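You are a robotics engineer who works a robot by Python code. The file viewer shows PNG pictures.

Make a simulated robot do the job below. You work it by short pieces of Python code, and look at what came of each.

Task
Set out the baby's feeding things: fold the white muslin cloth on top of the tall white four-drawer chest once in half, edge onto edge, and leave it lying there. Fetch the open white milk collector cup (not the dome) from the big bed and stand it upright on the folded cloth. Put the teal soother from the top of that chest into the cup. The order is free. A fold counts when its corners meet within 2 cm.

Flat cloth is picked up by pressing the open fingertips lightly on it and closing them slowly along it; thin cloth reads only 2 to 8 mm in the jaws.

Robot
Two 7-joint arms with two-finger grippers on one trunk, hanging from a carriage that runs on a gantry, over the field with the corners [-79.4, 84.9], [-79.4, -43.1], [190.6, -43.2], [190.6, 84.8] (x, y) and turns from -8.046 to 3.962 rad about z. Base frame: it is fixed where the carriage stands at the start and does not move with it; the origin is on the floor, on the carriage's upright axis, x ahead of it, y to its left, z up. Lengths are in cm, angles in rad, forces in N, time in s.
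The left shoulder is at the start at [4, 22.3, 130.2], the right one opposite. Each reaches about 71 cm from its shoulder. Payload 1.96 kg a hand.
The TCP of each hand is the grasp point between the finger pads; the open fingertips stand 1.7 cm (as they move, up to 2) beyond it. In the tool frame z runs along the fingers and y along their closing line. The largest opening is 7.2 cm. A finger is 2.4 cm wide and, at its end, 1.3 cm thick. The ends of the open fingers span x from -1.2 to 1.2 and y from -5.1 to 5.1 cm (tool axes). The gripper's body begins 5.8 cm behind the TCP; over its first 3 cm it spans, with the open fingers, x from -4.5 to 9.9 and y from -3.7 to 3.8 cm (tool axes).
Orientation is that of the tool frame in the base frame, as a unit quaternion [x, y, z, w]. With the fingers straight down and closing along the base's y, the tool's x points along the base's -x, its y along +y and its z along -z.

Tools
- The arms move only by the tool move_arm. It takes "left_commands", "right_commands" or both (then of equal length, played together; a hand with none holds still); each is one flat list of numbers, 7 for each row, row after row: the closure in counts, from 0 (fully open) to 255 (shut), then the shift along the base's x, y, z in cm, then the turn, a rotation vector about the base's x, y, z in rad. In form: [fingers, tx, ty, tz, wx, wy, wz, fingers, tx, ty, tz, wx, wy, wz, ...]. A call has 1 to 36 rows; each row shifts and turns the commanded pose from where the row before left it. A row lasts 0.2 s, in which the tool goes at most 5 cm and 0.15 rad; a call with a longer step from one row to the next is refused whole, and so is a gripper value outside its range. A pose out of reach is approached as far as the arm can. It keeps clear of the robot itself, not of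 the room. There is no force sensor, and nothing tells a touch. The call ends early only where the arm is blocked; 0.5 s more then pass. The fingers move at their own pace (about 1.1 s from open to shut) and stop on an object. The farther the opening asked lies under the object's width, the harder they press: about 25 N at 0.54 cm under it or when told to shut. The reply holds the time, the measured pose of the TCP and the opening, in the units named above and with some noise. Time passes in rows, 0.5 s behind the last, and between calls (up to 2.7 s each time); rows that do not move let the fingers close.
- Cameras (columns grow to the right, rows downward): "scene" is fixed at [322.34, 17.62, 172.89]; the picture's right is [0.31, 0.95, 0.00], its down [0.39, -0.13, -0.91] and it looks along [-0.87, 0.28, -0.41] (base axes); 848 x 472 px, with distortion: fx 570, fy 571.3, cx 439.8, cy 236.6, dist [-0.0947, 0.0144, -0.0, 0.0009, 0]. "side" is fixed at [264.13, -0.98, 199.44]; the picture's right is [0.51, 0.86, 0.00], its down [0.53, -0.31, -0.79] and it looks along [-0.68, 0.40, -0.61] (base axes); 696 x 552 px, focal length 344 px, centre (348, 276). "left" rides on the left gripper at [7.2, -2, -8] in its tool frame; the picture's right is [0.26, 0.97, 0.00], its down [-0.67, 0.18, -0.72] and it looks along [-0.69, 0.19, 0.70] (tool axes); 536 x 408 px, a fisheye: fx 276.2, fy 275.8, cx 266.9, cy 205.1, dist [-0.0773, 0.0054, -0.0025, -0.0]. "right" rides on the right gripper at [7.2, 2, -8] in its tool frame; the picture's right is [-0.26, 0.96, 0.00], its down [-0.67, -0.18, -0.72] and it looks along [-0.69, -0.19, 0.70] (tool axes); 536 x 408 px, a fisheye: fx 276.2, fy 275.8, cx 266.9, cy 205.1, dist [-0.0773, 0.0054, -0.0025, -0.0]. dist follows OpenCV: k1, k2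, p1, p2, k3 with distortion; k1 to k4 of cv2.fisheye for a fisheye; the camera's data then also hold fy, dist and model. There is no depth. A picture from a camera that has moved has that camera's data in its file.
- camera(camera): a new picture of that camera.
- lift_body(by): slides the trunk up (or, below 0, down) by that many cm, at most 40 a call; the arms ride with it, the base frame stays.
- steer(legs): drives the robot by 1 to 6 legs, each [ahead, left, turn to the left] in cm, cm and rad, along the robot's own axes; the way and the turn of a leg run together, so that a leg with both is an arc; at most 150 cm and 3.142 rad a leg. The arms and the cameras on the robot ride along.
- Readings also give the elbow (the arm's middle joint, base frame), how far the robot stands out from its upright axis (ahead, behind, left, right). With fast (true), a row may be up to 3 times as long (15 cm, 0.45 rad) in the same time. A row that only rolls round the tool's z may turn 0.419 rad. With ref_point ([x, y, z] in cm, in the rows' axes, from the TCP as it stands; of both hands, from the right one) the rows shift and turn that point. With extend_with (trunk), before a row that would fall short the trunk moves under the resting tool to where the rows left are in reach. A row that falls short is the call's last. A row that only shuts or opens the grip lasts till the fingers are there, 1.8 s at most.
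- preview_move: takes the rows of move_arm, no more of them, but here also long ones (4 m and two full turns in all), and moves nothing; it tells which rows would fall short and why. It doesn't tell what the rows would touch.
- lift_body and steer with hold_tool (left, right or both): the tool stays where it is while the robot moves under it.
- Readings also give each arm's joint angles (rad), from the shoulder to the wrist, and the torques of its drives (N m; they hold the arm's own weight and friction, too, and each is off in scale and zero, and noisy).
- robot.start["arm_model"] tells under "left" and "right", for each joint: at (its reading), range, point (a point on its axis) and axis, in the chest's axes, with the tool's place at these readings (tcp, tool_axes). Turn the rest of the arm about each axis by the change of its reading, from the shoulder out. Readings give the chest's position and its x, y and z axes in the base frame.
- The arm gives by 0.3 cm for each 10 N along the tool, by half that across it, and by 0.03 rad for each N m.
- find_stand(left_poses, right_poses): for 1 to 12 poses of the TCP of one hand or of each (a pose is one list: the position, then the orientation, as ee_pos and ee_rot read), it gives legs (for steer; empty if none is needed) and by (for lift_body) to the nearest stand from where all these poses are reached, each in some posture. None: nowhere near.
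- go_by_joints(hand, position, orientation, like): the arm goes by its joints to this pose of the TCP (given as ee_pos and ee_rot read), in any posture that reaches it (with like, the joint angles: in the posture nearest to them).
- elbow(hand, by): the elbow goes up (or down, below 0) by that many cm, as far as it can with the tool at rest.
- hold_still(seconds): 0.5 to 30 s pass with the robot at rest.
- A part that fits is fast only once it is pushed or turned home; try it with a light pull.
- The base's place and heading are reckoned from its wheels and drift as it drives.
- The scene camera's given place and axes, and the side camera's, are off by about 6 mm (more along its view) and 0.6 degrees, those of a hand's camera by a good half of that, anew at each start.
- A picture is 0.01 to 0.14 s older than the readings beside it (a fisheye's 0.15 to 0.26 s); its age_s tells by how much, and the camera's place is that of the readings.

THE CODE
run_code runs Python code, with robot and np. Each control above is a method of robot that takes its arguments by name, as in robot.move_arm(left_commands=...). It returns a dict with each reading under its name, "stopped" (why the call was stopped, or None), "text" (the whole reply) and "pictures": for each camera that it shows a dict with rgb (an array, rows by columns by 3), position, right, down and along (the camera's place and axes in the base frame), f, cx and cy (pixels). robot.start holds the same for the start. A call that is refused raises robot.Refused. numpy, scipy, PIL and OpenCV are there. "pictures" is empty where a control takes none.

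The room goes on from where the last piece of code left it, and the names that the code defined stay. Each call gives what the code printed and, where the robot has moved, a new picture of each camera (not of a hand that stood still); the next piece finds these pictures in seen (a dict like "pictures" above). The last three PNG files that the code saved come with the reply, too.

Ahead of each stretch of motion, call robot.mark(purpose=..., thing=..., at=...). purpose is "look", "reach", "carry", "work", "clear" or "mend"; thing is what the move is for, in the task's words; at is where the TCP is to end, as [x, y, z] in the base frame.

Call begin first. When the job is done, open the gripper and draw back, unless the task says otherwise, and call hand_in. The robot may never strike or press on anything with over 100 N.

Request:
begin()

```text
The code runs in /workdir/runs/start0.
time: 0.0
left_ee_pos: [36.72, 2.16, 130.4]
left_ee_rot: [0.0, 1.0, 0.0, 0.0]
left_gripper_width: 7.2
left_joint angles: [2.74, -0.106, 0.77, 1.492, 0.634, -1.223, 0.15]
left_joint torques: [9.05, 4.46, 0.71, -4.2, -0.09, -0.01, 0.16]
left_elbow: [15.77, 17.32, 153.0]
right_ee_pos: [34.38, -37.6, 132.53]
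right_ee_rot: [0.0, 1.0, 0.0, 0.0]
right_gripper_width: 7.23
right_joint angles: [2.862, -0.042, -0.761, 1.653, -0.716, -1.232, -0.047]
right_joint torques: [8.48, -3.4, -0.82, -5.18, 0.0, -0.02, 0.09]
right_elbow: [13.03, -22.94, 154.69]
trunk travel left (down, up): [-62.5, 21.5]
robot x, y, heading: [0.14, -0.17, -0.006]
stands out: [41.2, 9.4, 28.1, 42.7]
chest position: [0.02, -0.08, 130.24]
chest axes: [[1.0, 0.0, 0.0], [0.0, 1.0, 0.0], [0.0, 0.0, 1.0]]
at 0 s; pictures: scene, right, left, side
```

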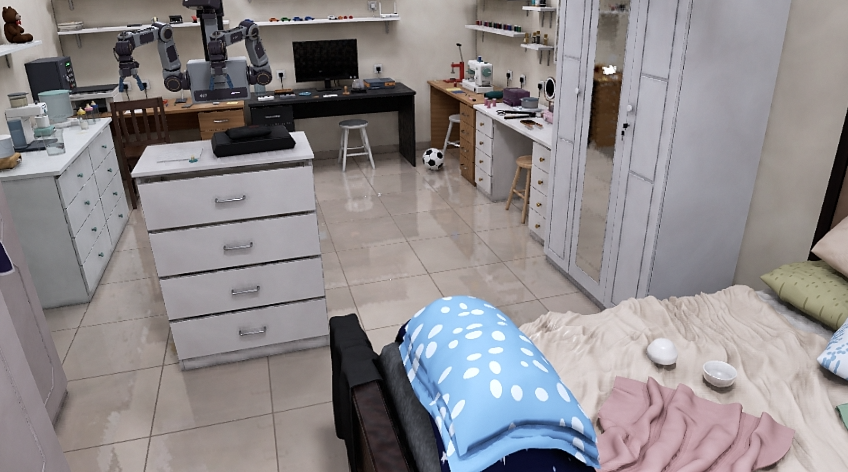

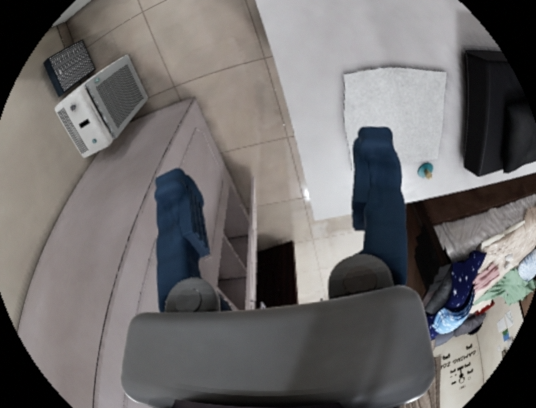

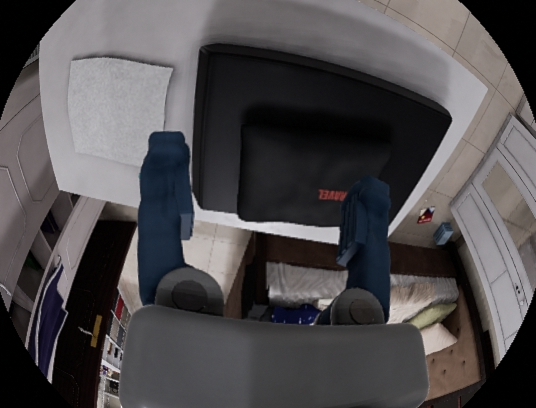

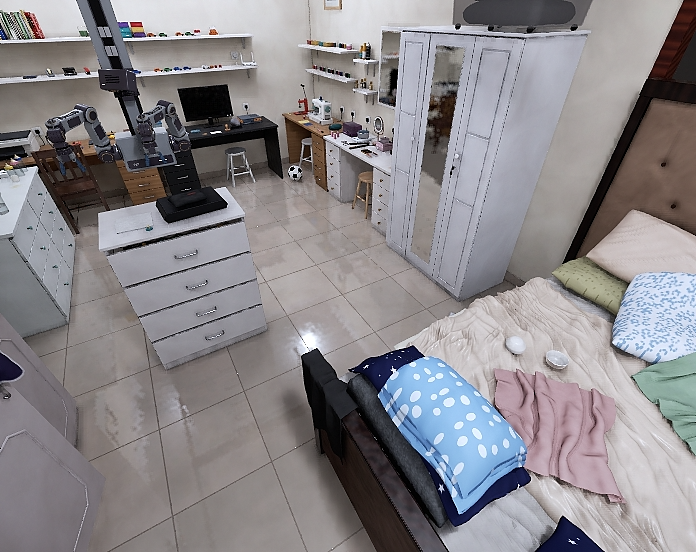

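```python
import cv2, json
from PIL import Image
print(robot.start.keys())
P0=robot.start['pictures']
for k,v in P0.items():
    print(k,{a:(b if a!='rgb' else b.shape) for a,b in v.items()})
print(robot.start['arm_model'])
def crop(p,box,s,name):
    im=Image.fromarray(p['rgb']).crop(box); im=im.resize((int(im.width*s),int(im.height*s)),Image.BICUBIC); im.save(name)
crop(P0['scene'],(120,110,330,200),6,'a.png')
crop(P0['scene'],(620,310,780,410),7,'b.png')
crop(P0['right'],(320,40,500,220),6,'c.png')
```

```text
dict_keys(['stopped', 'text', 'time', 'left_ee_pos', 'left_ee_rot', 'left_gripper_width', 'left_joint angles', 'left_joint torques', 'left_elbow', 'right_ee_pos', 'right_ee_rot', 'right_gripper_width', 'right_joint angles', 'right_joint torques', 'right_elbow', 'trunk travel left (down, up)', 'robot x, y, heading', 'stands out', 'chest position', 'chest axes', 'pictures', 'arm_model'])
scene {'position': array([322.34,  17.62, 172.89]), 'right': array([0.3096, 0.9509, 0.    ]), 'down': array([ 0.394 , -0.1283, -0.9101]), 'along': array([-0.8654,  0.2818, -0.4144]), 'f': 570.0, 'cx': 439.8, 'cy': 236.6, 'fy': 571.3, 'dist': array([-0.0947,  0.0144, -0.    ,  0.0009,  0.    ]), 'model': 'radial', 'age_s': 0.034, 'rgb': (472, 848, 3)}
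right {'position': array([ 27.13, -35.58, 140.57]), 'right': array([ 2.624e-01,  9.650e-01, -6.000e-04]), 'down': array([ 0.6749, -0.1831,  0.7149]), 'along': array([ 0.6897, -0.1881, -0.6992]), 'f': 276.2, 'cx': 266.9, 'cy': 205.1, 'fy': 275.8, 'dist': array([-0.0773,  0.0054, -0.0025, -0.    ]), 'model': 'fisheye', 'age_s': 0.179, 'rgb': (408, 536, 3)}
left {'position': array([ 29.72,   0.26, 138.52]), 'right': array([-2.624e-01,  9.650e-01,  2.000e-04]), 'down': array([0.6736, 0.1831, 0.7161]), 'along': array([ 0.6909,  0.188 , -0.698 ]), 'f': 276.2, 'cx': 266.9, 'cy': 205.1, 'fy': 275.8, 'dist': array([-0.0773,  0.0054, -0.0025, -0.    ]), 'model': 'fisheye', 'age_s': 0.19, 'rgb': (408, 536, 3)}
side {'position': array([264.13,  -0.98, 199.44]), 'right': array([0.5087, 0.8609, 0.    ]), 'down': array([ 0.5264, -0.3111, -0.7913]), 'along': array([-0.6812,  0.4025, -0.6115]), 'f': 343.8, 'cx': 348.0, 'cy': 276.0, 'age_s': 0.033, 'rgb': (552, 696, 3)}
{'left': {'at': [2.74069, -0.10612, 0.76934, 1.49173, 0.63268, -1.22313, 0.14992], 'range': [[-1.15192, 2.96706], [-0.40143, 2.56563], [-2.56563, 2.56563], [0.03491, 2.51327], [-1.46608, 1.46608], [-2.00713, 2.00713], [-3.00197, 3.00197]], 'point': [[4.0, 15.79, 0.0], [4.0, 22.27, 0.0], [7.03, 21.44, 7.16], [15.87, 17.59, 22.89], [30.29, 3.21, 19.9], [36.75, 2.23, 17.53], [36.75, 2.23, 12.03]], 'axis': [[0.0, -1.0, 0.0], [-0.9207, 0.0, 0.3903], [-0.3881, 0.1059, -0.9155], [0.6702, 0.7143, -0.2015], [0.3369, -0.0509, 0.9402], [-0.1494, -0.9888, 0.0], [0.0, 0.0, 1.0]], 'slides': [False, False, False, False, False, False, False], 'tcp': [36.75, 2.23, 0.23], 'tool_axes': [[-1.0, 0.0001, 0.0], [0.0001, 1.0, 0.0], [0.0, 0.0, -1.0]]}, 'right': {'at': [2.86234, -0.04119, -0.76061, 1.65335, -0.71576, -1.2315, -0.04782], 'range': [[-1.15192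, 2.96706], [-0.40143, 2.56563], [-2.56563, 2.56563], [0.03491, 2.51327], [-1.46608, 1.46608], [-2.00713, 2.00713], [-3.00197, 3.00197]], 'point': [[4.0, -15.79, 0.0], [4.0, -22.27, 0.0], [6.15, -21.95, 7.51], [13.13, -23.11, 24.55], [27.91, -37.22, 22.05], [34.45, -37.54, 19.74], [34.45, -37.54, 14.24]], 'axis': [[0.0, -1.0, 0.0], [0.9613, 0.0, -0.2756], [0.2754, 0.0412, 0.9605], [0.6544, 0.7238, -0.2187], [-0.3325, 0.0157, -0.943], [-0.0482, -0.9988, 0.0003], [0.0, -0.0003, -1.0]], 'slides': [False, False, False, False, False, False, False], 'tcp': [34.44, -37.54, 2.44], 'tool_axes': [[-1.0, 0.0004, 0.0], [0.0004, 1.0, -0.0003], [0.0, -0.0003, -1.0]]}}
at 0 s; pictures: a.png, b.png, c.png
```

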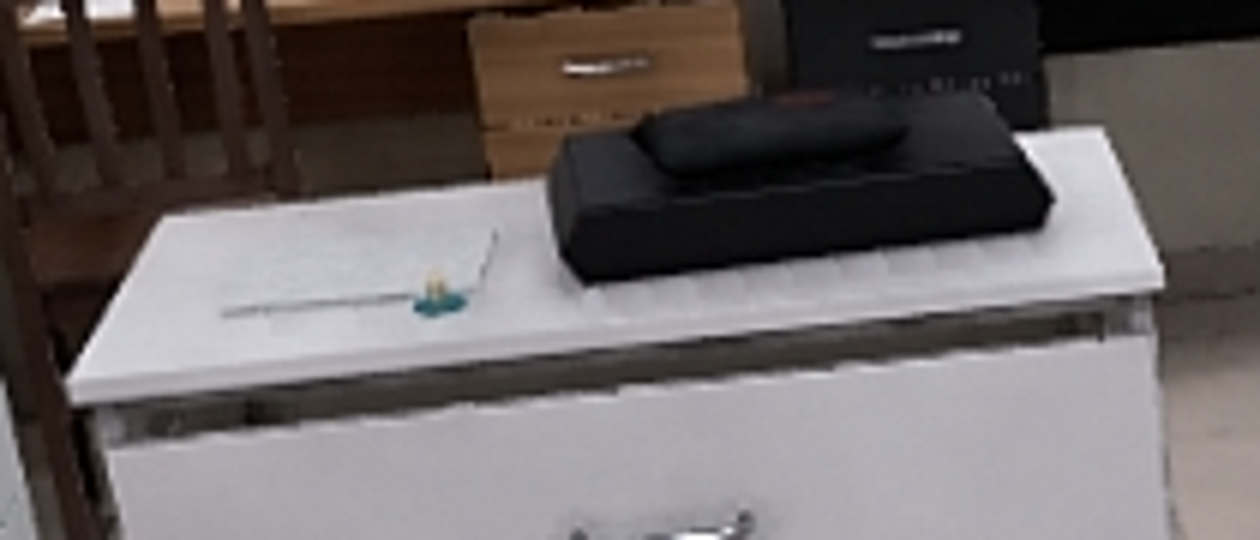

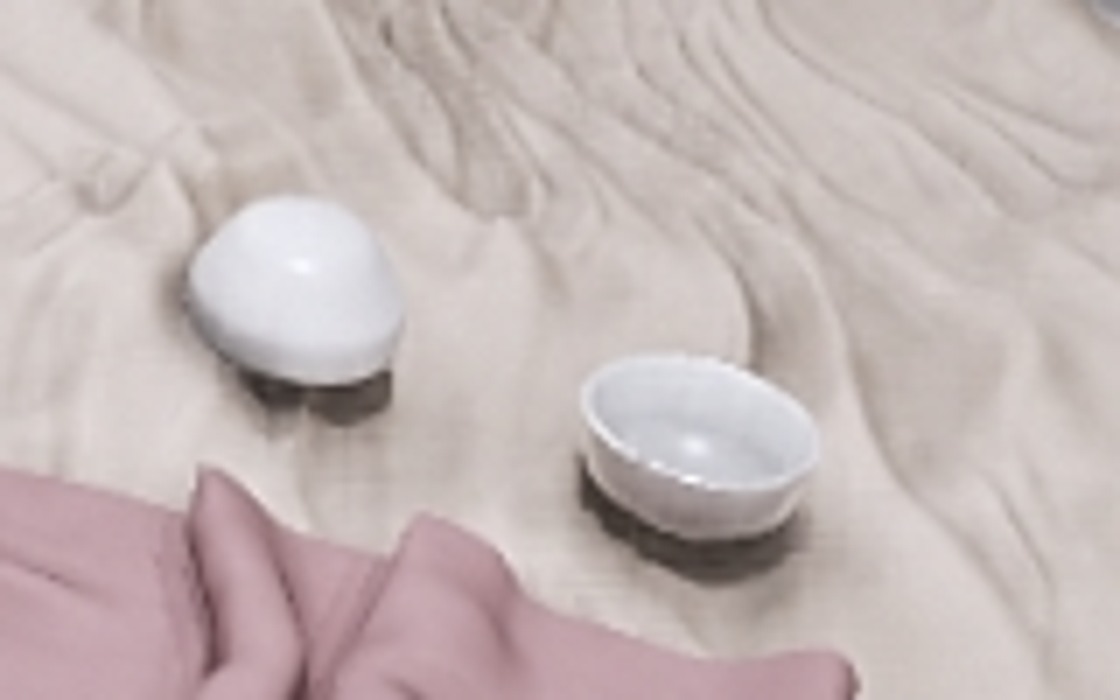

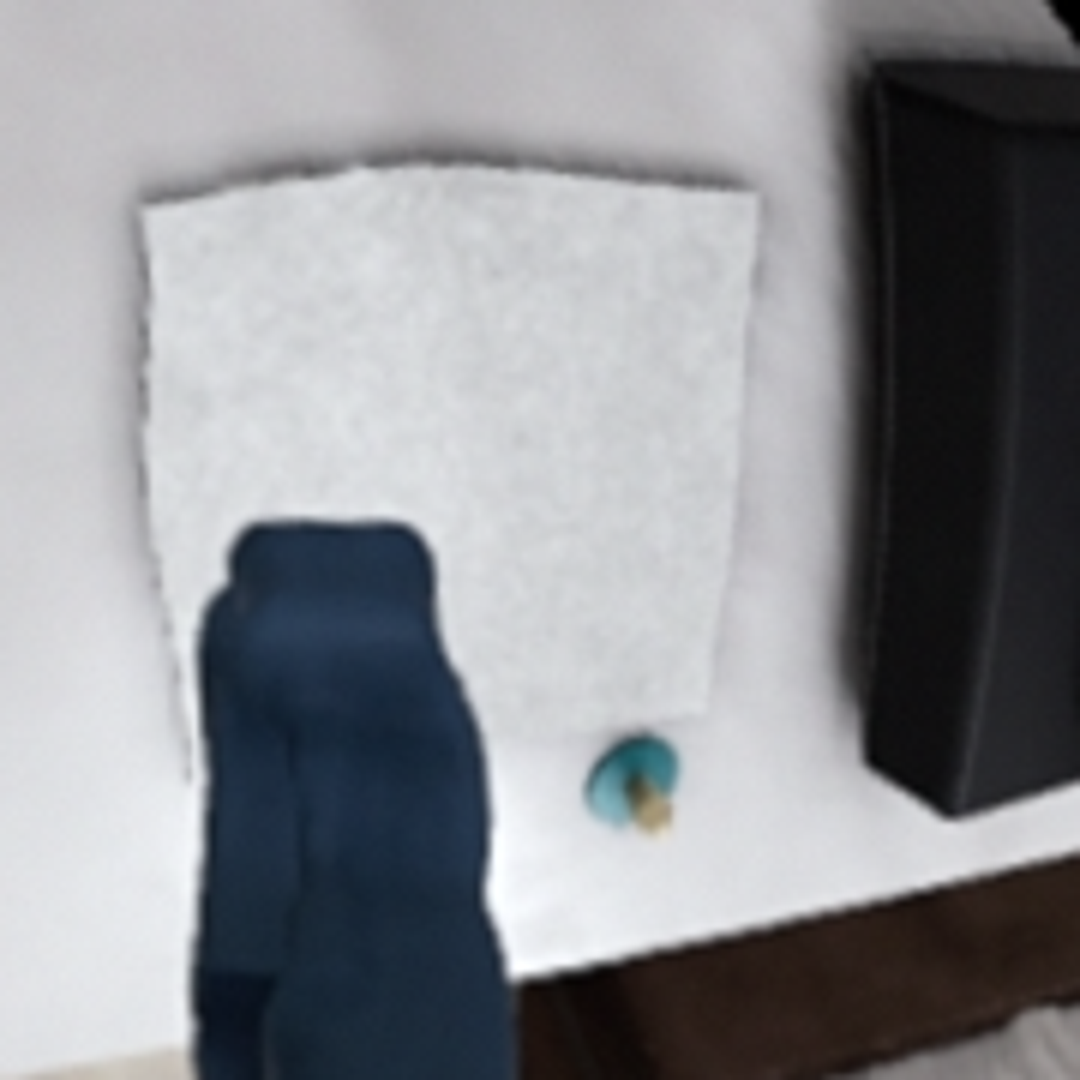

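```python
from scipy.spatial.transform import Rotation as R
from scipy.optimize import least_squares
def Kof(p): return np.array([[p['f'],0,p['cx']],[0,p.get('fy',p['f']),p['cy']],[0,0,1.]])
def Rof(p):
    M=np.array([p['right'],p['down'],p['along']]).T
    u,s,vt=np.linalg.svd(M); return u@vt
def ray(p,uv):
    uv=np.array(uv,float).reshape(-1,1,2); K=Kof(p); m=p.get('model')
    if m=='fisheye':
        d=np.array(p['dist'],float)
        x=(uv[:,0,0]-K[0,2])/K[0,0]; y=(uv[:,0,1]-K[1,2])/K[1,1]
        td=np.hypot(x,y); t=td.copy()
        for i in range(30):
            f=t*(1+d[0]*t**2+d[1]*t**4+d[2]*t**6+d[3]*t**8)-td
            g=1+3*d[0]*t**2+5*d[1]*t**4+7*d[2]*t**6+9*d[3]*t**8
            t=t-f/g
        s=np.sin(t)/np.maximum(td,1e-9)
        v=np.stack([x*s,y*s,np.cos(t)],1)
    else:
        n=cv2.undistortPoints(uv,K,np.array(p['dist'],float) if m=='radial' else None).reshape(-1,2)
        v=np.c_[n,np.ones(len(n))]
    v=v@Rof(p).T; v/=np.linalg.norm(v,axis=1,keepdims=True)
    return v[0] if len(v)==1 else v
def proj(p,X):
    X=np.array(X,float).reshape(-1,3); c=(X-p['position'])@Rof(p); K=Kof(p); m=p.get('model')
    if m=='fisheye':
        d=p['dist']; r=np.hypot(c[:,0],c[:,1]); t=np.arctan2(r,c[:,2])
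        td=t*(1+d[0]*t**2+d[1]*t**4+d[2]*t**6+d[3]*t**8); s=td/np.maximum(r,1e-9)
        o=np.stack([K[0,0]*c[:,0]*s+K[0,2],K[1,1]*c[:,1]*s+K[1,2]],1)
    else:
        o=cv2.projectPoints(c,np.zeros(3),np.zeros(3),K,np.array(p['dist'],float) if m=='radial' else None)[0].reshape(-1,2)
    return o[0] if len(o)==1 else o
def tri(*obs):
    A=np.zeros((3,3));b=np.zeros(3)
    for p,uv in obs:
        d=ray(p,uv); M=np.eye(3)-np.outer(d,d); A+=M;b+=M@p['position']
    X=np.linalg.solve(A,b)
    return X.round(2),[ (proj(p,X)-np.array(uv)).round(1).tolist() for p,uv in obs]
def onz(p,uv,z):
    d=ray(p,uv)
    if d.ndim==1: return p['position']+d*(z-p['position'][2])/d[2]
    return p['position']+d*((z-p['position'][2])/d[:,2])[:,None]
def c2p(box,s,xy): # crop coords to pixel
    return (box[0]+(xy[0]+.5)/s-.5, box[1]+(xy[1]+.5)/s-.5)
crop(P0['left'],(30,30,230,230),5,'a.png')
crop(P0['side'],(490,320,590,390),10,'b.png')
crop(P0['side'],(85,175,255,265),7,'c.png')
```

```text
at 0 s; pictures: a.png, b.png, c.png
```

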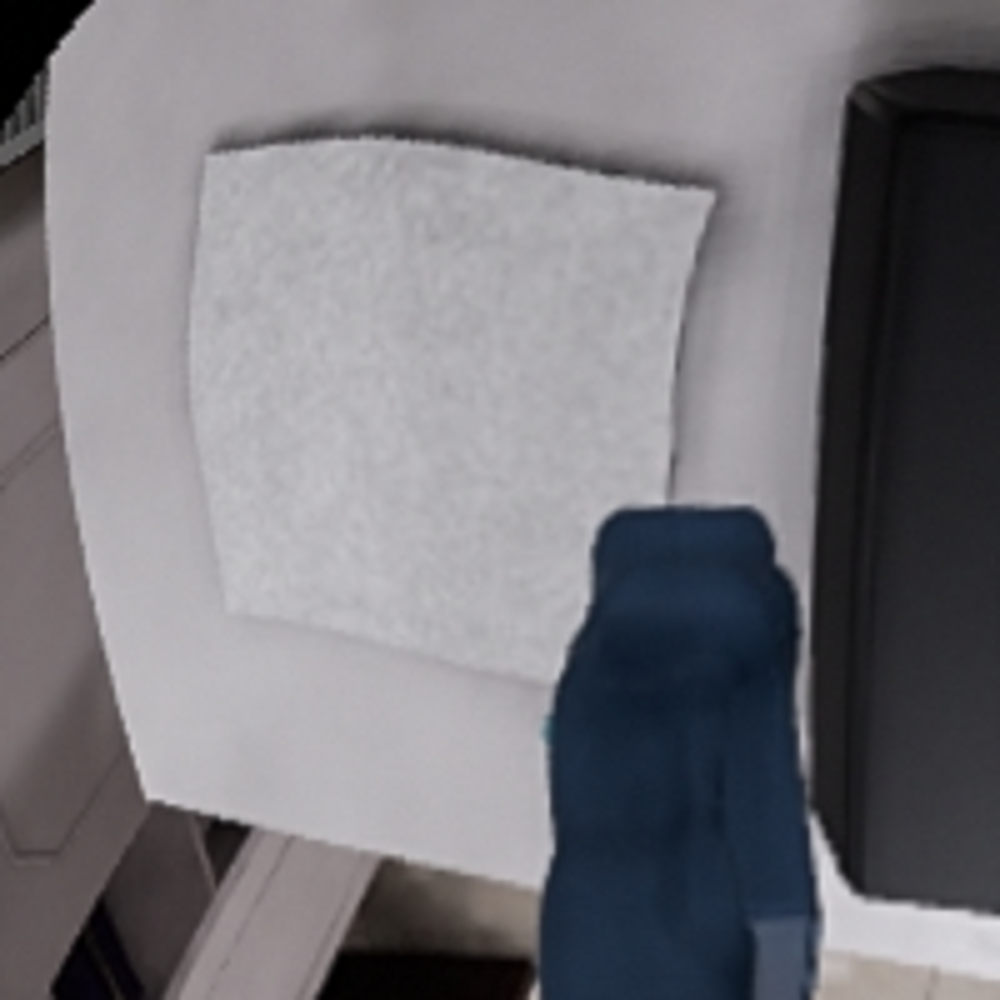

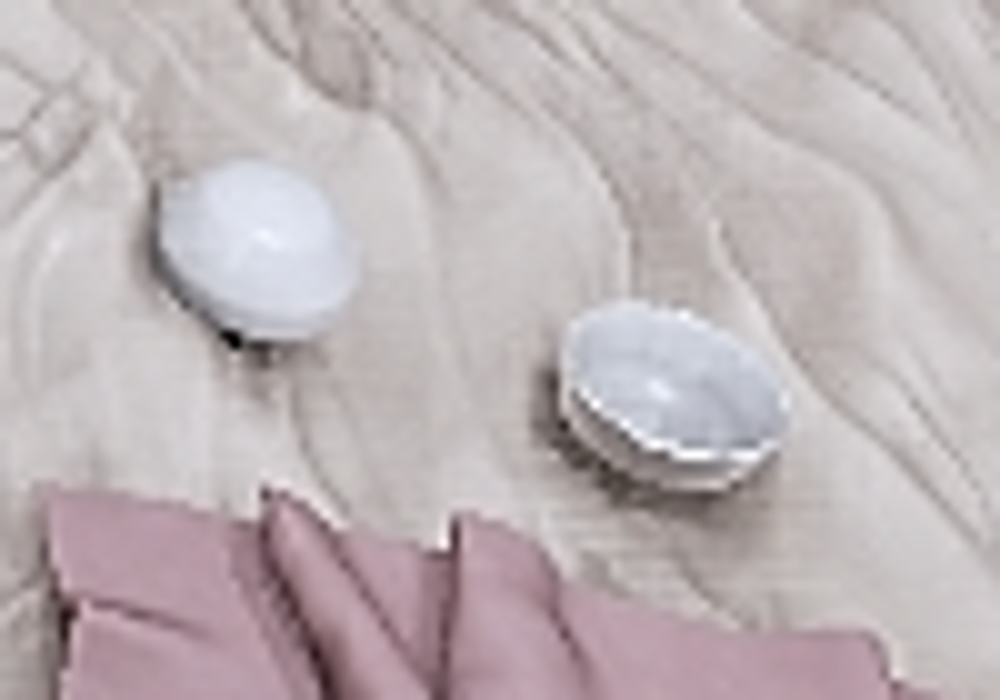

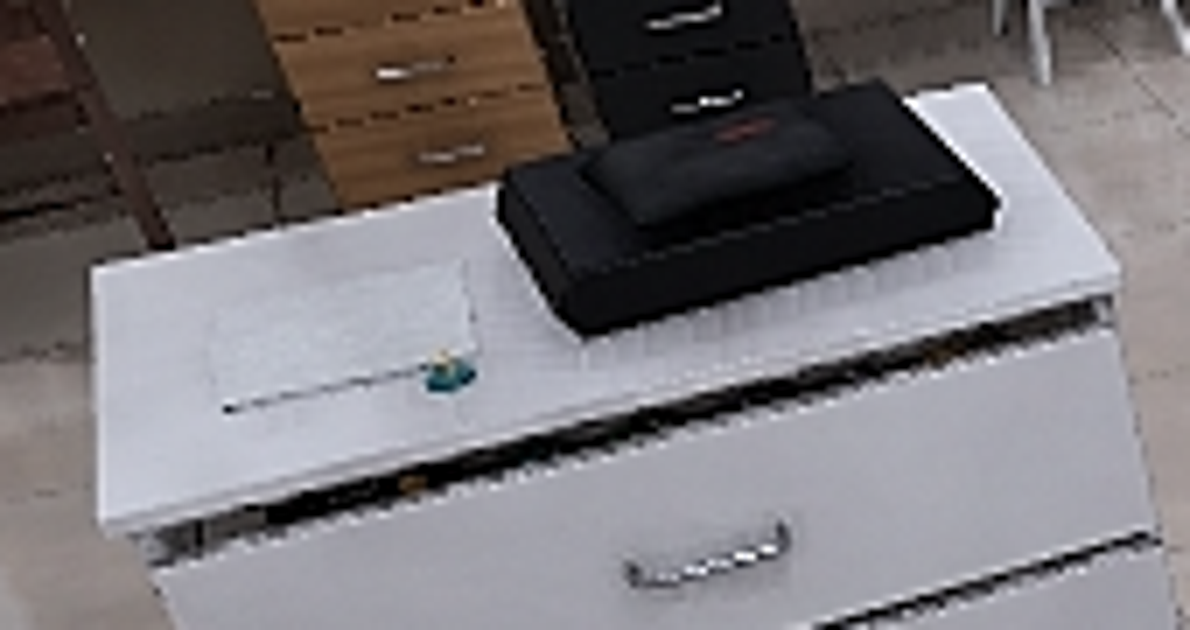

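```python
L=P0['left'];Rr=P0['right'];S=P0['scene'];D=P0['side']
l=lambda x,y:(L,c2p((30,30),5,(x,y)))
r=lambda x,y:(Rr,c2p((320,40),6,(x,y)))
s=lambda x,y:(S,c2p((120,110),6,(x,y)))
d=lambda x,y:(D,c2p((85,175),7,(x,y)))
print('near right',tri(l(206,155),r(143,210)))
print('near left',tri(l(716,191),r(756,193)))
print('far right',tri(l(228,610),r(192,782)))
print('far right all',tri(l(228,610),r(192,782),s(222,313),d(224,407)))
print('chest far right',tri(l(147,798),(Rr,(314,221))), tri(l(147,798),(Rr,(314,221)),s(68,380),d(100,523)))
print('chest far left',tri((L,(391,247)),s(1163,268),d(1120,268)))
print('chest near left',tri((L,(488,89)),s(1103,128),d(985,85)))
print('chest near right',tri(s(165,217),d(92,268)))
print('soother tip',tri(r(655,815),s(436,275),d(445,355)))
print('soother shield',tri(r(633,780),s(440,302),d(450,377)))
s2=lambda x,y:(S,c2p((620,310),7,(x,y)))
d2=lambda x,y:(D,c2p((490,320),10,(x,y)))
print('cup rim c',tri(s2(700,420),d2(675,380)))
print('dome c',tri(s2(296,290),d2(258,250)))
print('pink',tri(s2(205,466),d2(266,490)),tri(s2(422,514),d2(458,515)),tri(s2(848,655),d2(877,635)))
```

```text
near right (array([ 41.28, -28.09, 103.28]), [[0.3, -1.1], [0.3, 1.3]])
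near left (array([ 42.1 ,  -9.53, 103.04]), [[0.4, -1.6], [0.2, 1.3]])
far right (array([ 59.57, -28.68, 103.39]), [[0.3, -1.8], [0.4, 1.9]])
far right all (array([ 59.75, -28.  , 102.82]), [[4.4, -2.4], [3.3, 0.0], [-0.9, -2.5], [-2.0, 1.6]])
chest far right (array([ 72.02, -37.42, 102.86]), [[0.2, -1.3], [0.3, 1.4]]) (array([ 72.15, -36.8 , 102.35]), [[3.1, -2.0], [2.9, -0.5], [-0.8, -2.2], [-2.3, 1.1]])
chest far left (array([ 70.48,  40.99, 102.5 ]), [[-5.6, -4.2], [2.0, -3.0], [0.4, -0.1]])
chest near left (array([ 26.31,  40.41, 102.19]), [[-0.3, -0.5], [1.0, -1.4], [-0.5, 1.0]])
chest near right (array([ 17.42, -37.54,  99.08]), [[1.3, -0.5], [-1.1, 0.5]])
soother tip (array([ 63.13, -11.8 , 104.34]), [[2.9, -0.6], [0.5, -1.2], [-1.3, 1.7]])
soother shield (array([ 63.17, -11.9 , 102.41]), [[2.4, -0.7], [0.3, -1.3], [-0.9, 1.7]])
cup rim c (array([225.12, 133.33,  73.13]), [[0.7, -0.6], [-0.5, 0.4]])
dome c (array([209.11, 125.96,  70.51]), [[0.7, -0.6], [-0.4, 0.4]])
pink (array([219.04, 113.6 ,  71.47]), [[0.5, -0.4], [-0.3, 0.3]]) (array([224.17, 120.37,  71.03]), [[0.3, -0.3], [-0.2, 0.2]]) (array([237.68, 129.49,  71.99]), [[0.5, -0.4], [-0.3, 0.2]])
at 0 s; pictures: none, as the robot has not moved
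```

```python
def avg(cam,n=4):
    ps=[robot.camera(camera=cam)['pictures'][cam] for i in range(n)]
    p=dict(ps[-1]); p['rgb']=np.mean([q['rgb'].astype(float) for q in ps],0).round().astype(np.uint8)
    for k in ('position','right','down','along'): p[k]=np.mean([q[k] for q in ps],0)
    return p
def rect(p,z,xr,yr,s=20,grid=5,name=None,gain=None):
    # top view: up = +x, left = +y
    xs=np.arange(xr[1],xr[0],-1/s); ys=np.arange(yr[1],yr[0],-1/s)
    Y,X=np.meshgrid(ys,xs); uv=proj(p,np.stack([X.ravel(),Y.ravel(),np.full(X.size,z)],1)).astype(np.float32)
    im=cv2.remap(p['rgb'],uv[:,0].reshape(X.shape),uv[:,1].reshape(X.shape),cv2.INTER_CUBIC)
    if gain: im=np.clip((im.astype(float)-gain[0])*255/(gain[1]-gain[0]),0,255).astype(np.uint8)
    im=im.copy()
    if grid:
        for x in np.arange(np.ceil(xr[0]/grid)*grid,xr[1],grid):
            for y in np.arange(np.ceil(yr[0]/grid)*grid,yr[1],grid):
                c=(int(round((yr[1]-y)*s)),int(round((xr[1]-x)*s))); cv2.drawMarker(im,c,(255,0,0),cv2.MARKER_CROSS,7,1)
            cv2.putText(im,'%g'%x,(2,int((xr[1]-x)*s)+4),0,0.45,(255,0,0),1)
        for y in np.arange(np.ceil(yr[0]/grid)*grid,yr[1],grid):
            cv2.putText(im,'%g'%y,(int((yr[1]-y)*s)-10,12),0,0.45,(255,0,0),1)
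    if name: Image.fromarray(im).save(name)
    return im
L=avg('left');Rr=avg('right');S=avg('scene');D=avg('side')
a=rect(L,103.1,(35,75),(-40,2),18,gain=(80,230)); b=rect(Rr,103.1,(35,75),(-40,2),18,gain=(120,255))
Image.fromarray(np.hstack([a,b])).save('a.png')
crop(S,(95,0,295,130),6,'b.png'); crop(D,(30,50,210,190),6,'c.png')
print(robot.camera(camera='side')['text'])
```

```text
taken
at 0 s; pictures: a.png, b.png, c.png
```

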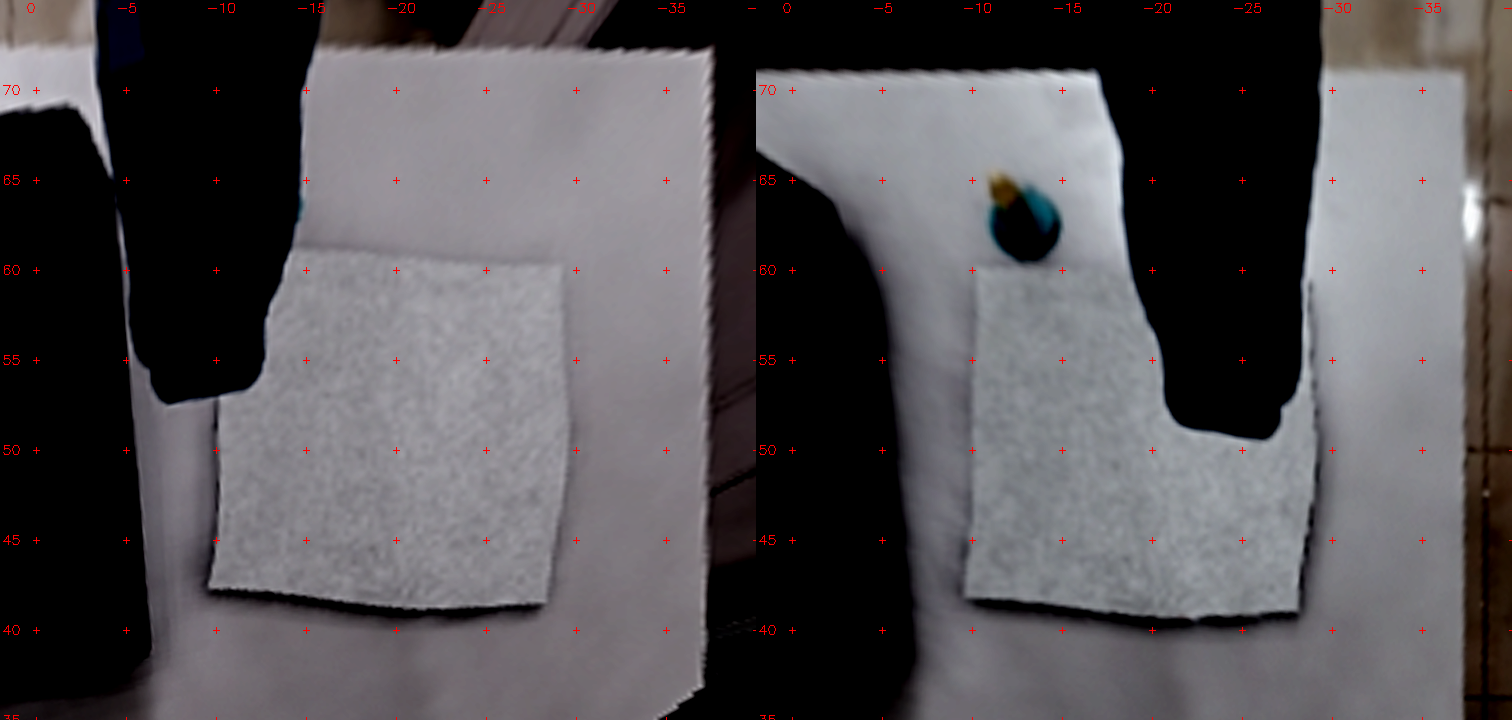

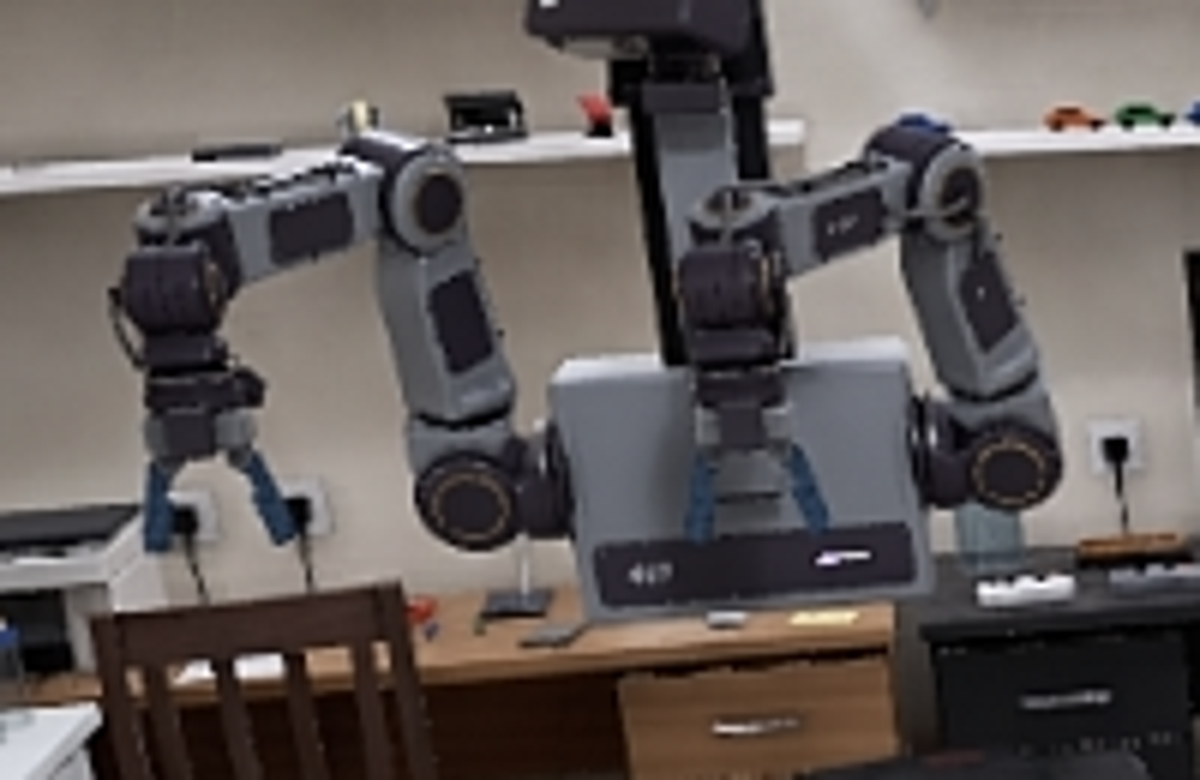

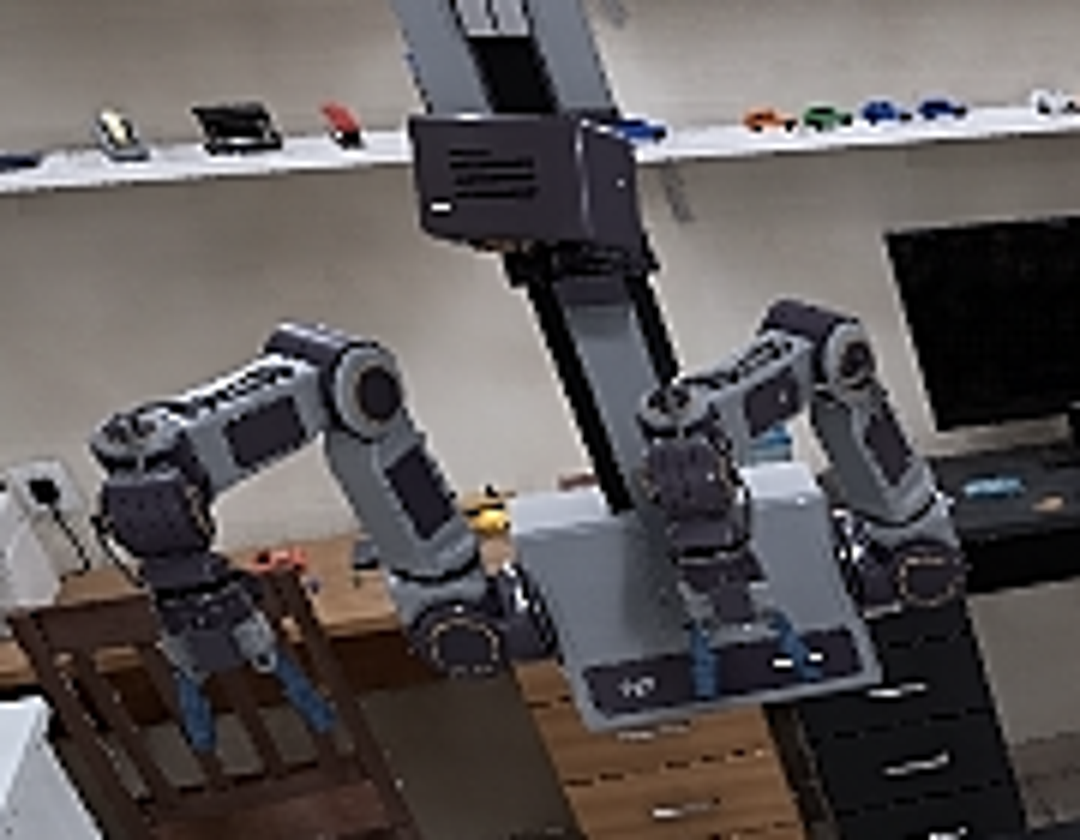

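```python
o=robot.camera(camera='left'); print({k:v for k,v in o.items() if k!='pictures'})
print('bag far-right bottom',tri(r(866,760),s(583,283),d(586,337)))
print('bag far-right top',tri(r(955,815),s(568,232),d(570,280)))
print('bag near-right bottom',onz(Rr,c2p((320,40),6,(868,70)),102.8))
print('bag near-right top',tri(l(905,112),r(1015,125)),tri(l(905,112),r(1015,125),s(565,140),d(505,172)))
s3=lambda x,y:(S,c2p((95,0),6,(x,y)))
d3=lambda x,y:(D,c2p((30,50),6,(x,y)))
for uv in [(588,622),(935,595),(555,370)]:
    p,q=s3(*uv); v=ray(p,q); print('trunk',p['position']+v*(9-p['position'][0])/v[0])
for uv in [(590,730),(878,682)]:
    p,q=d3(*uv); v=ray(p,q); print('trunk',p['position']+v*(9-p['position'][0])/v[0])
print('wardrobe floor',onz(D,(462,300),0),onz(D,(388,247),0),onz(D,(505,277),0), onz(S,(610,308),0))
print('bed post',tri((S,(343,318)),(D,(311,353))))
print('pillow top',tri((S,(470,300)),(D,(430,362))))
AM=robot.start['arm_model']
def fk(side,q,full=False):
    m=AM[side]; Rm=np.eye(3); t=np.zeros(3); pts=[];axs=[]
    for i in range(7):
        a=np.array(m['axis'][i]);a=a/np.linalg.norm(a);p=np.array(m['point'][i])
        pts.append(Rm@p+t);axs.append(Rm@a)
        Ri=R.from_rotvec(a*(q[i]-m['at'][i])).as_matrix()
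        t=Rm@(p-Ri@p)+t; Rm=Rm@Ri
    T=Rm@np.array(m['tcp'])+t; A=Rm@np.array(m['tool_axes']).T
    return (T,A,np.array(pts),np.array(axs)) if full else (T,A)
print(fk('left',np.zeros(7),True))
print(help(robot.find_stand),help(robot.preview_move))
crop(L,(120,110,410,330),4,'a.png'); crop(Rr,(120,110,420,330),4,'b.png')
```

```text
{'stopped': None, 'text': 'taken', 'taken': ''}
bag far-right bottom (array([ 63.58,  -1.52, 103.1 ]), [[1.5, -0.5], [0.6, -1.8], [-0.7, 1.9]])
bag far-right top (array([ 62.34,  -1.29, 107.43]), [[-2.1, -1.0], [2.3, -3.6], [-0.8, 2.2]])
bag near-right bottom [ 37.81731011  -4.75160288 102.8       ]
bag near-right top (array([ 37.4 ,  -3.86, 108.93]), [[0.7, -2.2], [0.2, 1.6]]) (array([ 37.65,  -3.24, 107.89]), [[7.2, -1.3], [-1.3, 1.0], [0.4, -1.8], [-1.1, 1.2]])
trunk [  9.         -13.87993428 116.71378983]
trunk [  9.          15.21645559 116.77201812]
trunk [  9.         -13.39344412 137.77114828]
trunk [  9.         -12.74215029 118.48712232]
trunk [  9.          15.96497139 118.43167522]
wardrobe floor [121.80437542 198.32822272   0.        ] [ 20.13042601 192.67339638   0.        ] [118.76181489 257.26687018   0.        ] [ 86.33841495 197.99668788   0.        ]
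bed post (array([166.7 ,  36.39,  74.79]), [[1.5, -1.0], [-0.9, 0.9]])
pillow top (array([213.65,  61.03, 103.65]), [[2.0, -1.6], [-1.2, 1.3]])
(array([  4.00173202,  22.26780094, -70.70336757]), array([[-1.00000000e+00,  3.92047859e-05,  5.11087005e-06],
       [ 3.92052503e-05,  1.00000000e+00,  9.08890987e-05],
       [-5.10730676e-06,  9.08892995e-05, -9.99999996e-01]]), array([[  4.        ,  15.79      ,   0.        ],
       [  4.        ,  22.27      ,   0.        ],
       [  4.0044362 ,  22.26817613,  -7.8189115 ],
       [  1.22497906,  22.27357159, -26.05830811],
       [  4.00367787,  22.2694968 , -46.45290829],
       [  4.0016436 ,  22.26622856, -53.40336764],
       [  4.00167171,  22.26672845, -58.90336761]]), array([[ 0.00000000e+00, -1.00000000e+00,  0.00000000e+00],
       [ 9.99999999e-01,  0.00000000e+00, -4.99739949e-05],
       [ 5.39939964e-05, -1.98106080e-05,  9.99999998e-01],
       [-4.35500047e-05,  9.99999999e-01,  3.28131450e-05],
       [ 1.00000000e+00,  2.57606447e-05, -2.36242570e-06],
       [ 2.28205978e-05, -9.99999996e-01, -9.08889821e-05],
       [-5.11087005e-06, -9.08890987e-05,  9.99999996e-01]]))
Help on function call in module __main__:

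call(**given)

Help on function call in module __main__:

call(**given)

None None
at 0 s; pictures: a.png, b.png
```

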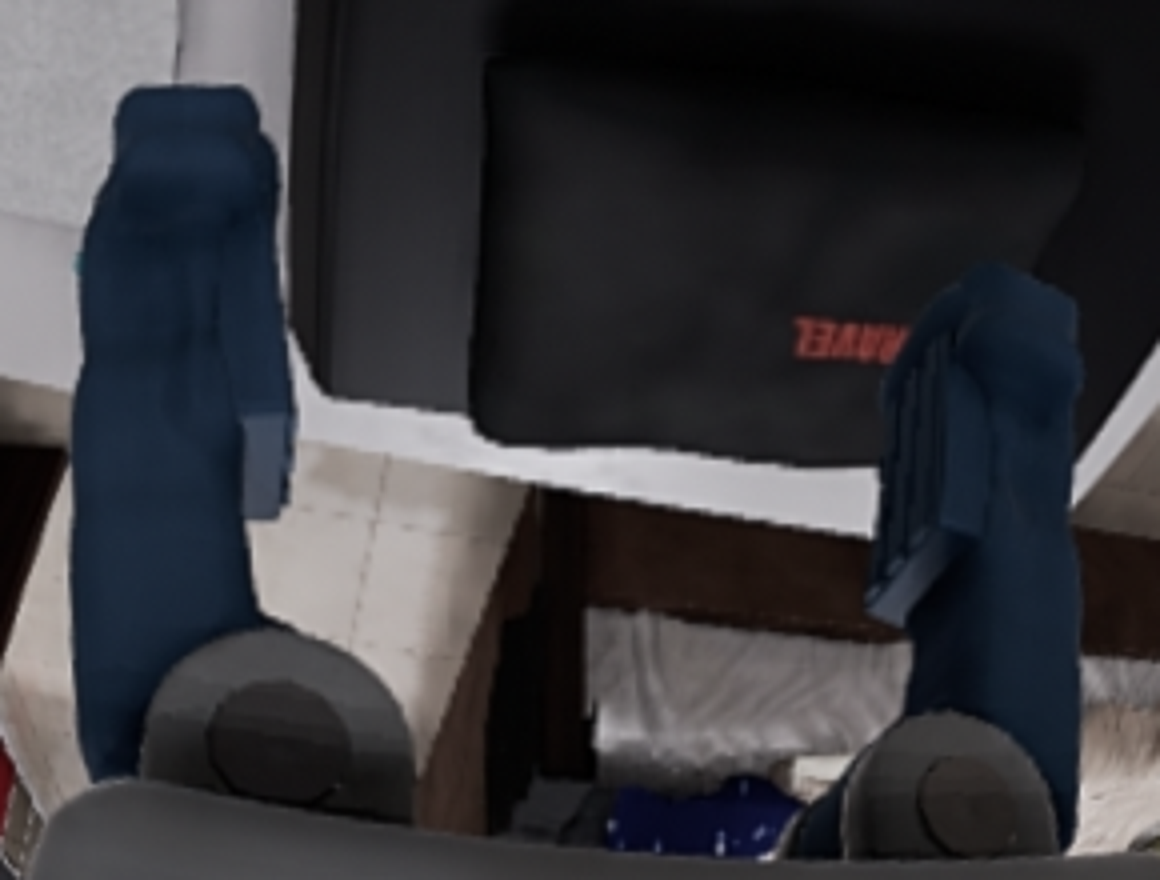

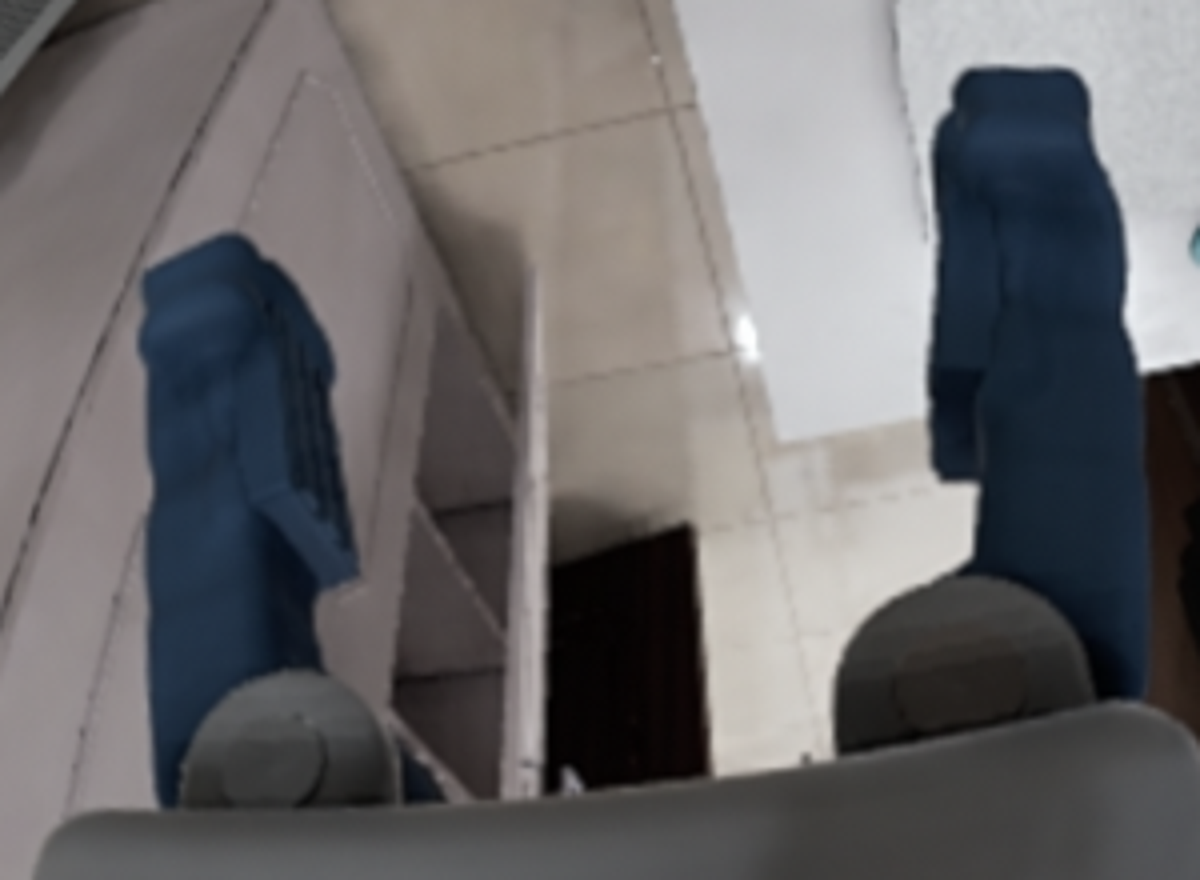

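```python
Rdown=R.from_quat([0,1,0,0])
def Rt(pitch,yaw=0,roll=0):
    # pitch>0: fingers point forward(+x); roll>0: fingers point to +y
    return R.from_euler('z',yaw)*R.from_euler('x',roll)*R.from_euler('y',-pitch)*Rdown
def ik(side,pos,rot,q0,w=0.02):
    rg=np.array(AM[side]['range'])
    def f(q):
        T,A=fk(side,q)
        e=np.r_[(T-pos),30*R.from_matrix(A@rot.as_matrix().T).as_rotvec()]
        mar=np.minimum(q-rg[:,0],rg[:,1]-q)
        return np.r_[e,w*5*(q-q0),0.6*np.maximum(0,0.35-mar)]
    so=least_squares(f,np.clip(q0,rg[:,0]+1e-3,rg[:,1]-1e-3),bounds=(rg[:,0],rg[:,1]),max_nfev=40)
    q=so.x; return q,np.linalg.norm(so.fun[:6]),np.minimum(q-rg[:,0],rg[:,1]-q).min()
print(Rt(0.5).apply([0,0,1]))
dg=np.radians
path=[((42,105+8),dg(15)),((42.7,105),dg(25)),((46,111),dg(0)),((52,112),dg(-30)),((58,107),dg(-55))]
import time
t0=time.time()
for cx in (10,18,26,34):
  for cz in (130,138,146):
    out=[]
    for side,y in (('left',-12.3),):
        q=np.array(AM[side]['at'])
        for (x,z),a in path:
            q,e,m=ik(side,np.array([x-cx,y+19,z-cz]),Rt(a),q); out.append('%.1f/%.2f'%(e,m))
    print(cx,cz,out,q.round(2))
print(time.time()-t0)
```

```text
[ 0.47942554  0.         -0.87758256]
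10 130 ['0.0/0.28', '0.0/0.29', '0.0/0.50', '0.0/0.18', '7.4/0.00'] [ 1.54 -0.21  0.27  0.34  0.   -2.01  0.34]
10 138 ['0.0/0.33', '0.0/0.32', '0.0/0.50', '0.0/0.15', '9.1/0.07'] [ 1.35 -0.22  0.2   0.21  0.   -1.94  0.3 ]
10 146 ['0.0/0.32', '0.0/0.33', '0.0/0.46', '0.0/0.12', '11.6/0.17'] [ 1.23 -0.22  0.15  0.21  0.   -1.78  0.27]
18 130 ['0.0/0.01', '0.0/0.04', '0.0/0.33', '0.0/0.39', '0.8/0.00'] [ 1.55 -0.23  0.3   0.45  0.   -2.01  0.38]
18 138 ['0.0/0.08', '0.0/0.16', '0.0/0.41', '0.0/0.37', '2.6/0.03'] [ 1.29 -0.26  0.2   0.21  0.   -1.97  0.33]
18 146 ['0.0/0.27', '0.0/0.27', '0.0/0.41', '0.0/0.31', '5.6/0.15'] [ 1.16 -0.25  0.15  0.21  0.   -1.81  0.29]
26 130 ['3.7/0.00', '2.8/0.00', '0.0/0.04', '0.0/0.35', '0.0/0.23'] [ 1.88 -0.17  0.46  1.2   0.42 -1.6   0.07]
26 138 ['2.1/0.00', '2.2/0.00', '0.0/0.13', '0.0/0.39', '0.0/0.18'] [ 1.61 -0.23  0.34  0.97  0.28 -1.57  0.12]
26 146 ['0.0/0.00', '0.6/0.00', '0.0/0.33', '0.0/0.39', '0.0/0.13'] [ 1.16 -0.27  0.16  0.37  0.01 -1.73  0.3 ]
34 130 ['5.3/0.00', '9.0/0.00', '3.4/0.00', '0.0/0.29', '0.0/0.45'] [ 1.84  0.05  0.88  1.58  1.   -1.22 -0.13]
34 138 ['5.8/0.00', '7.6/0.00', '1.4/0.00', '0.0/0.34', '0.0/0.35'] [ 1.63 -0.05  0.75  1.37  0.94 -1.16 -0.21]
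34 146 ['4.3/0.00', '5.2/0.00', '0.0/0.16', '0.0/0.47', '0.0/0.21'] [ 1.42 -0.19  0.5   1.09  0.67 -1.22 -0.15]
4.906550407409668
at 0 s; pictures: none, as the robot has not moved
```

```python
from scipy.spatial.transform import Slerp
st={k:v for k,v in robot.start.items() if k not in('pictures','arm_model')}
def cur(side): return np.array(st[side+'_ee_pos'],float),R.from_quat(st[side+'_ee_rot'])
def rows_from(p0,r0,wps):
    out=[]
    for g,p,r in wps:
        p=np.array(p,float); out+=[float(g)]+list(p-p0)+list((r*r0.inv()).as_rotvec()); p0,r0=p,r
    return [float(x) for x in out]
def test(cx,cz,al,be,half=6.7):
    off=np.array([cx,-19,cz-130.24]); c={}
    path=[((41,112),dg(al)),((42.7,105),dg(al)),((46,111),dg(0)),((52,112),dg(-28)),((58,107),dg(-be)),((61,114),dg(-be+15))]
    for side,y in (('left',-19+half),('right',-19-half)):
        p0,r0=cur(side)
        c[side+'_commands']=rows_from(p0,r0,[(120,np.array([x,y,z])-off,Rt(a)) for (x,z),a in path])
    try:
        o=robot.preview_move(**c); print(cx,cz,al,be,half,o['text'][:600])
    except robot.Refused as e: print('ref',e)
for cx,cz in ((22,138),(22,132),(22,143),(19,135),(25,140)):
    test(cx,cz,20,50)
```

```text
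22 138 20 50 6.7 left hand would fall short: row 1, 2 (row 1: joint 4 at its end (1 is at the shoulder); short by 6.2 cm and 0.07 rad; another posture of the arm reaches the last pose; with extend_with the robot looks for a place from which the rows are in reach)
right hand would fall short: row 1, 2, 3, 4 (row 1: the arm would meet the robot's body; short by 34.7 cm and 0.262 rad; another posture of the arm reaches the last pose; with extend_with the robot looks for a place from which the rows are in reach)
22 132 20 50 6.7 left hand would fall short: row 1, 2 (row 1: joint 4 at its end (1 is at the shoulder); short by 5.9 cm and 0.07 rad; another posture of the arm reaches the last pose; with extend_with the robot looks for a place from which the rows are in reach)
right hand would fall short: row 1, 2, 3, 4 (row 1: the arm would meet the robot's body; short by 32.2 cm and 0.262 rad; another posture of the arm reaches the last pose; with extend_with the robot looks for a place from which the rows are in reach)
22 143 20 50 6.7 left hand would fall short: row 1 (row 1: the arm would meet the robot's body; short by 5.7 cm and 0.052 rad; another posture of the arm reaches the last pose; with extend_with the robot looks for a place from which the rows are in reach)
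right hand would fall short: row 1, 2, 3, 4 (row 1: the arm would meet the robot's body; short by 35.8 cm and 0.262 rad; another posture of the arm reaches the last pose; with extend_with the robot looks for a place from which the rows are in reach)
19 135 20 50 6.7 left hand would fall short: row 1 (row 1: joint 4 at its end (1 is at the shoulder); short by 2.9 cm and 0.035 rad; another posture of the arm reaches the last pose; with extend_with the robot looks for a place from which the rows are in reach)
right hand would fall short: row 1, 2, 3, 4 (row 1: the arm would meet the robot's body; short by 32.5 cm and 0.262 rad; another posture of the arm reaches the last pose; with extend_with the robot looks for a place from which the rows are in reach)
25 140 20 50 6.7 left hand would fall short: row 1, 2, 3 (row 1: joint 4 at its end (1 is at the shoulder); short by 9.9 cm and 0.105 rad; another posture of the arm reaches the last pose; with extend_with the robot looks for a place from which the rows are in reach)
right hand would fall short: row 1, 2, 3, 4 (row 1: the arm would meet the robot's body; short by 37.1 cm and 0.279 rad; another posture of the arm reaches the last pose; with extend_with the robot looks for a place from which the rows are in reach)
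at 0 s; pictures: scene, side
```

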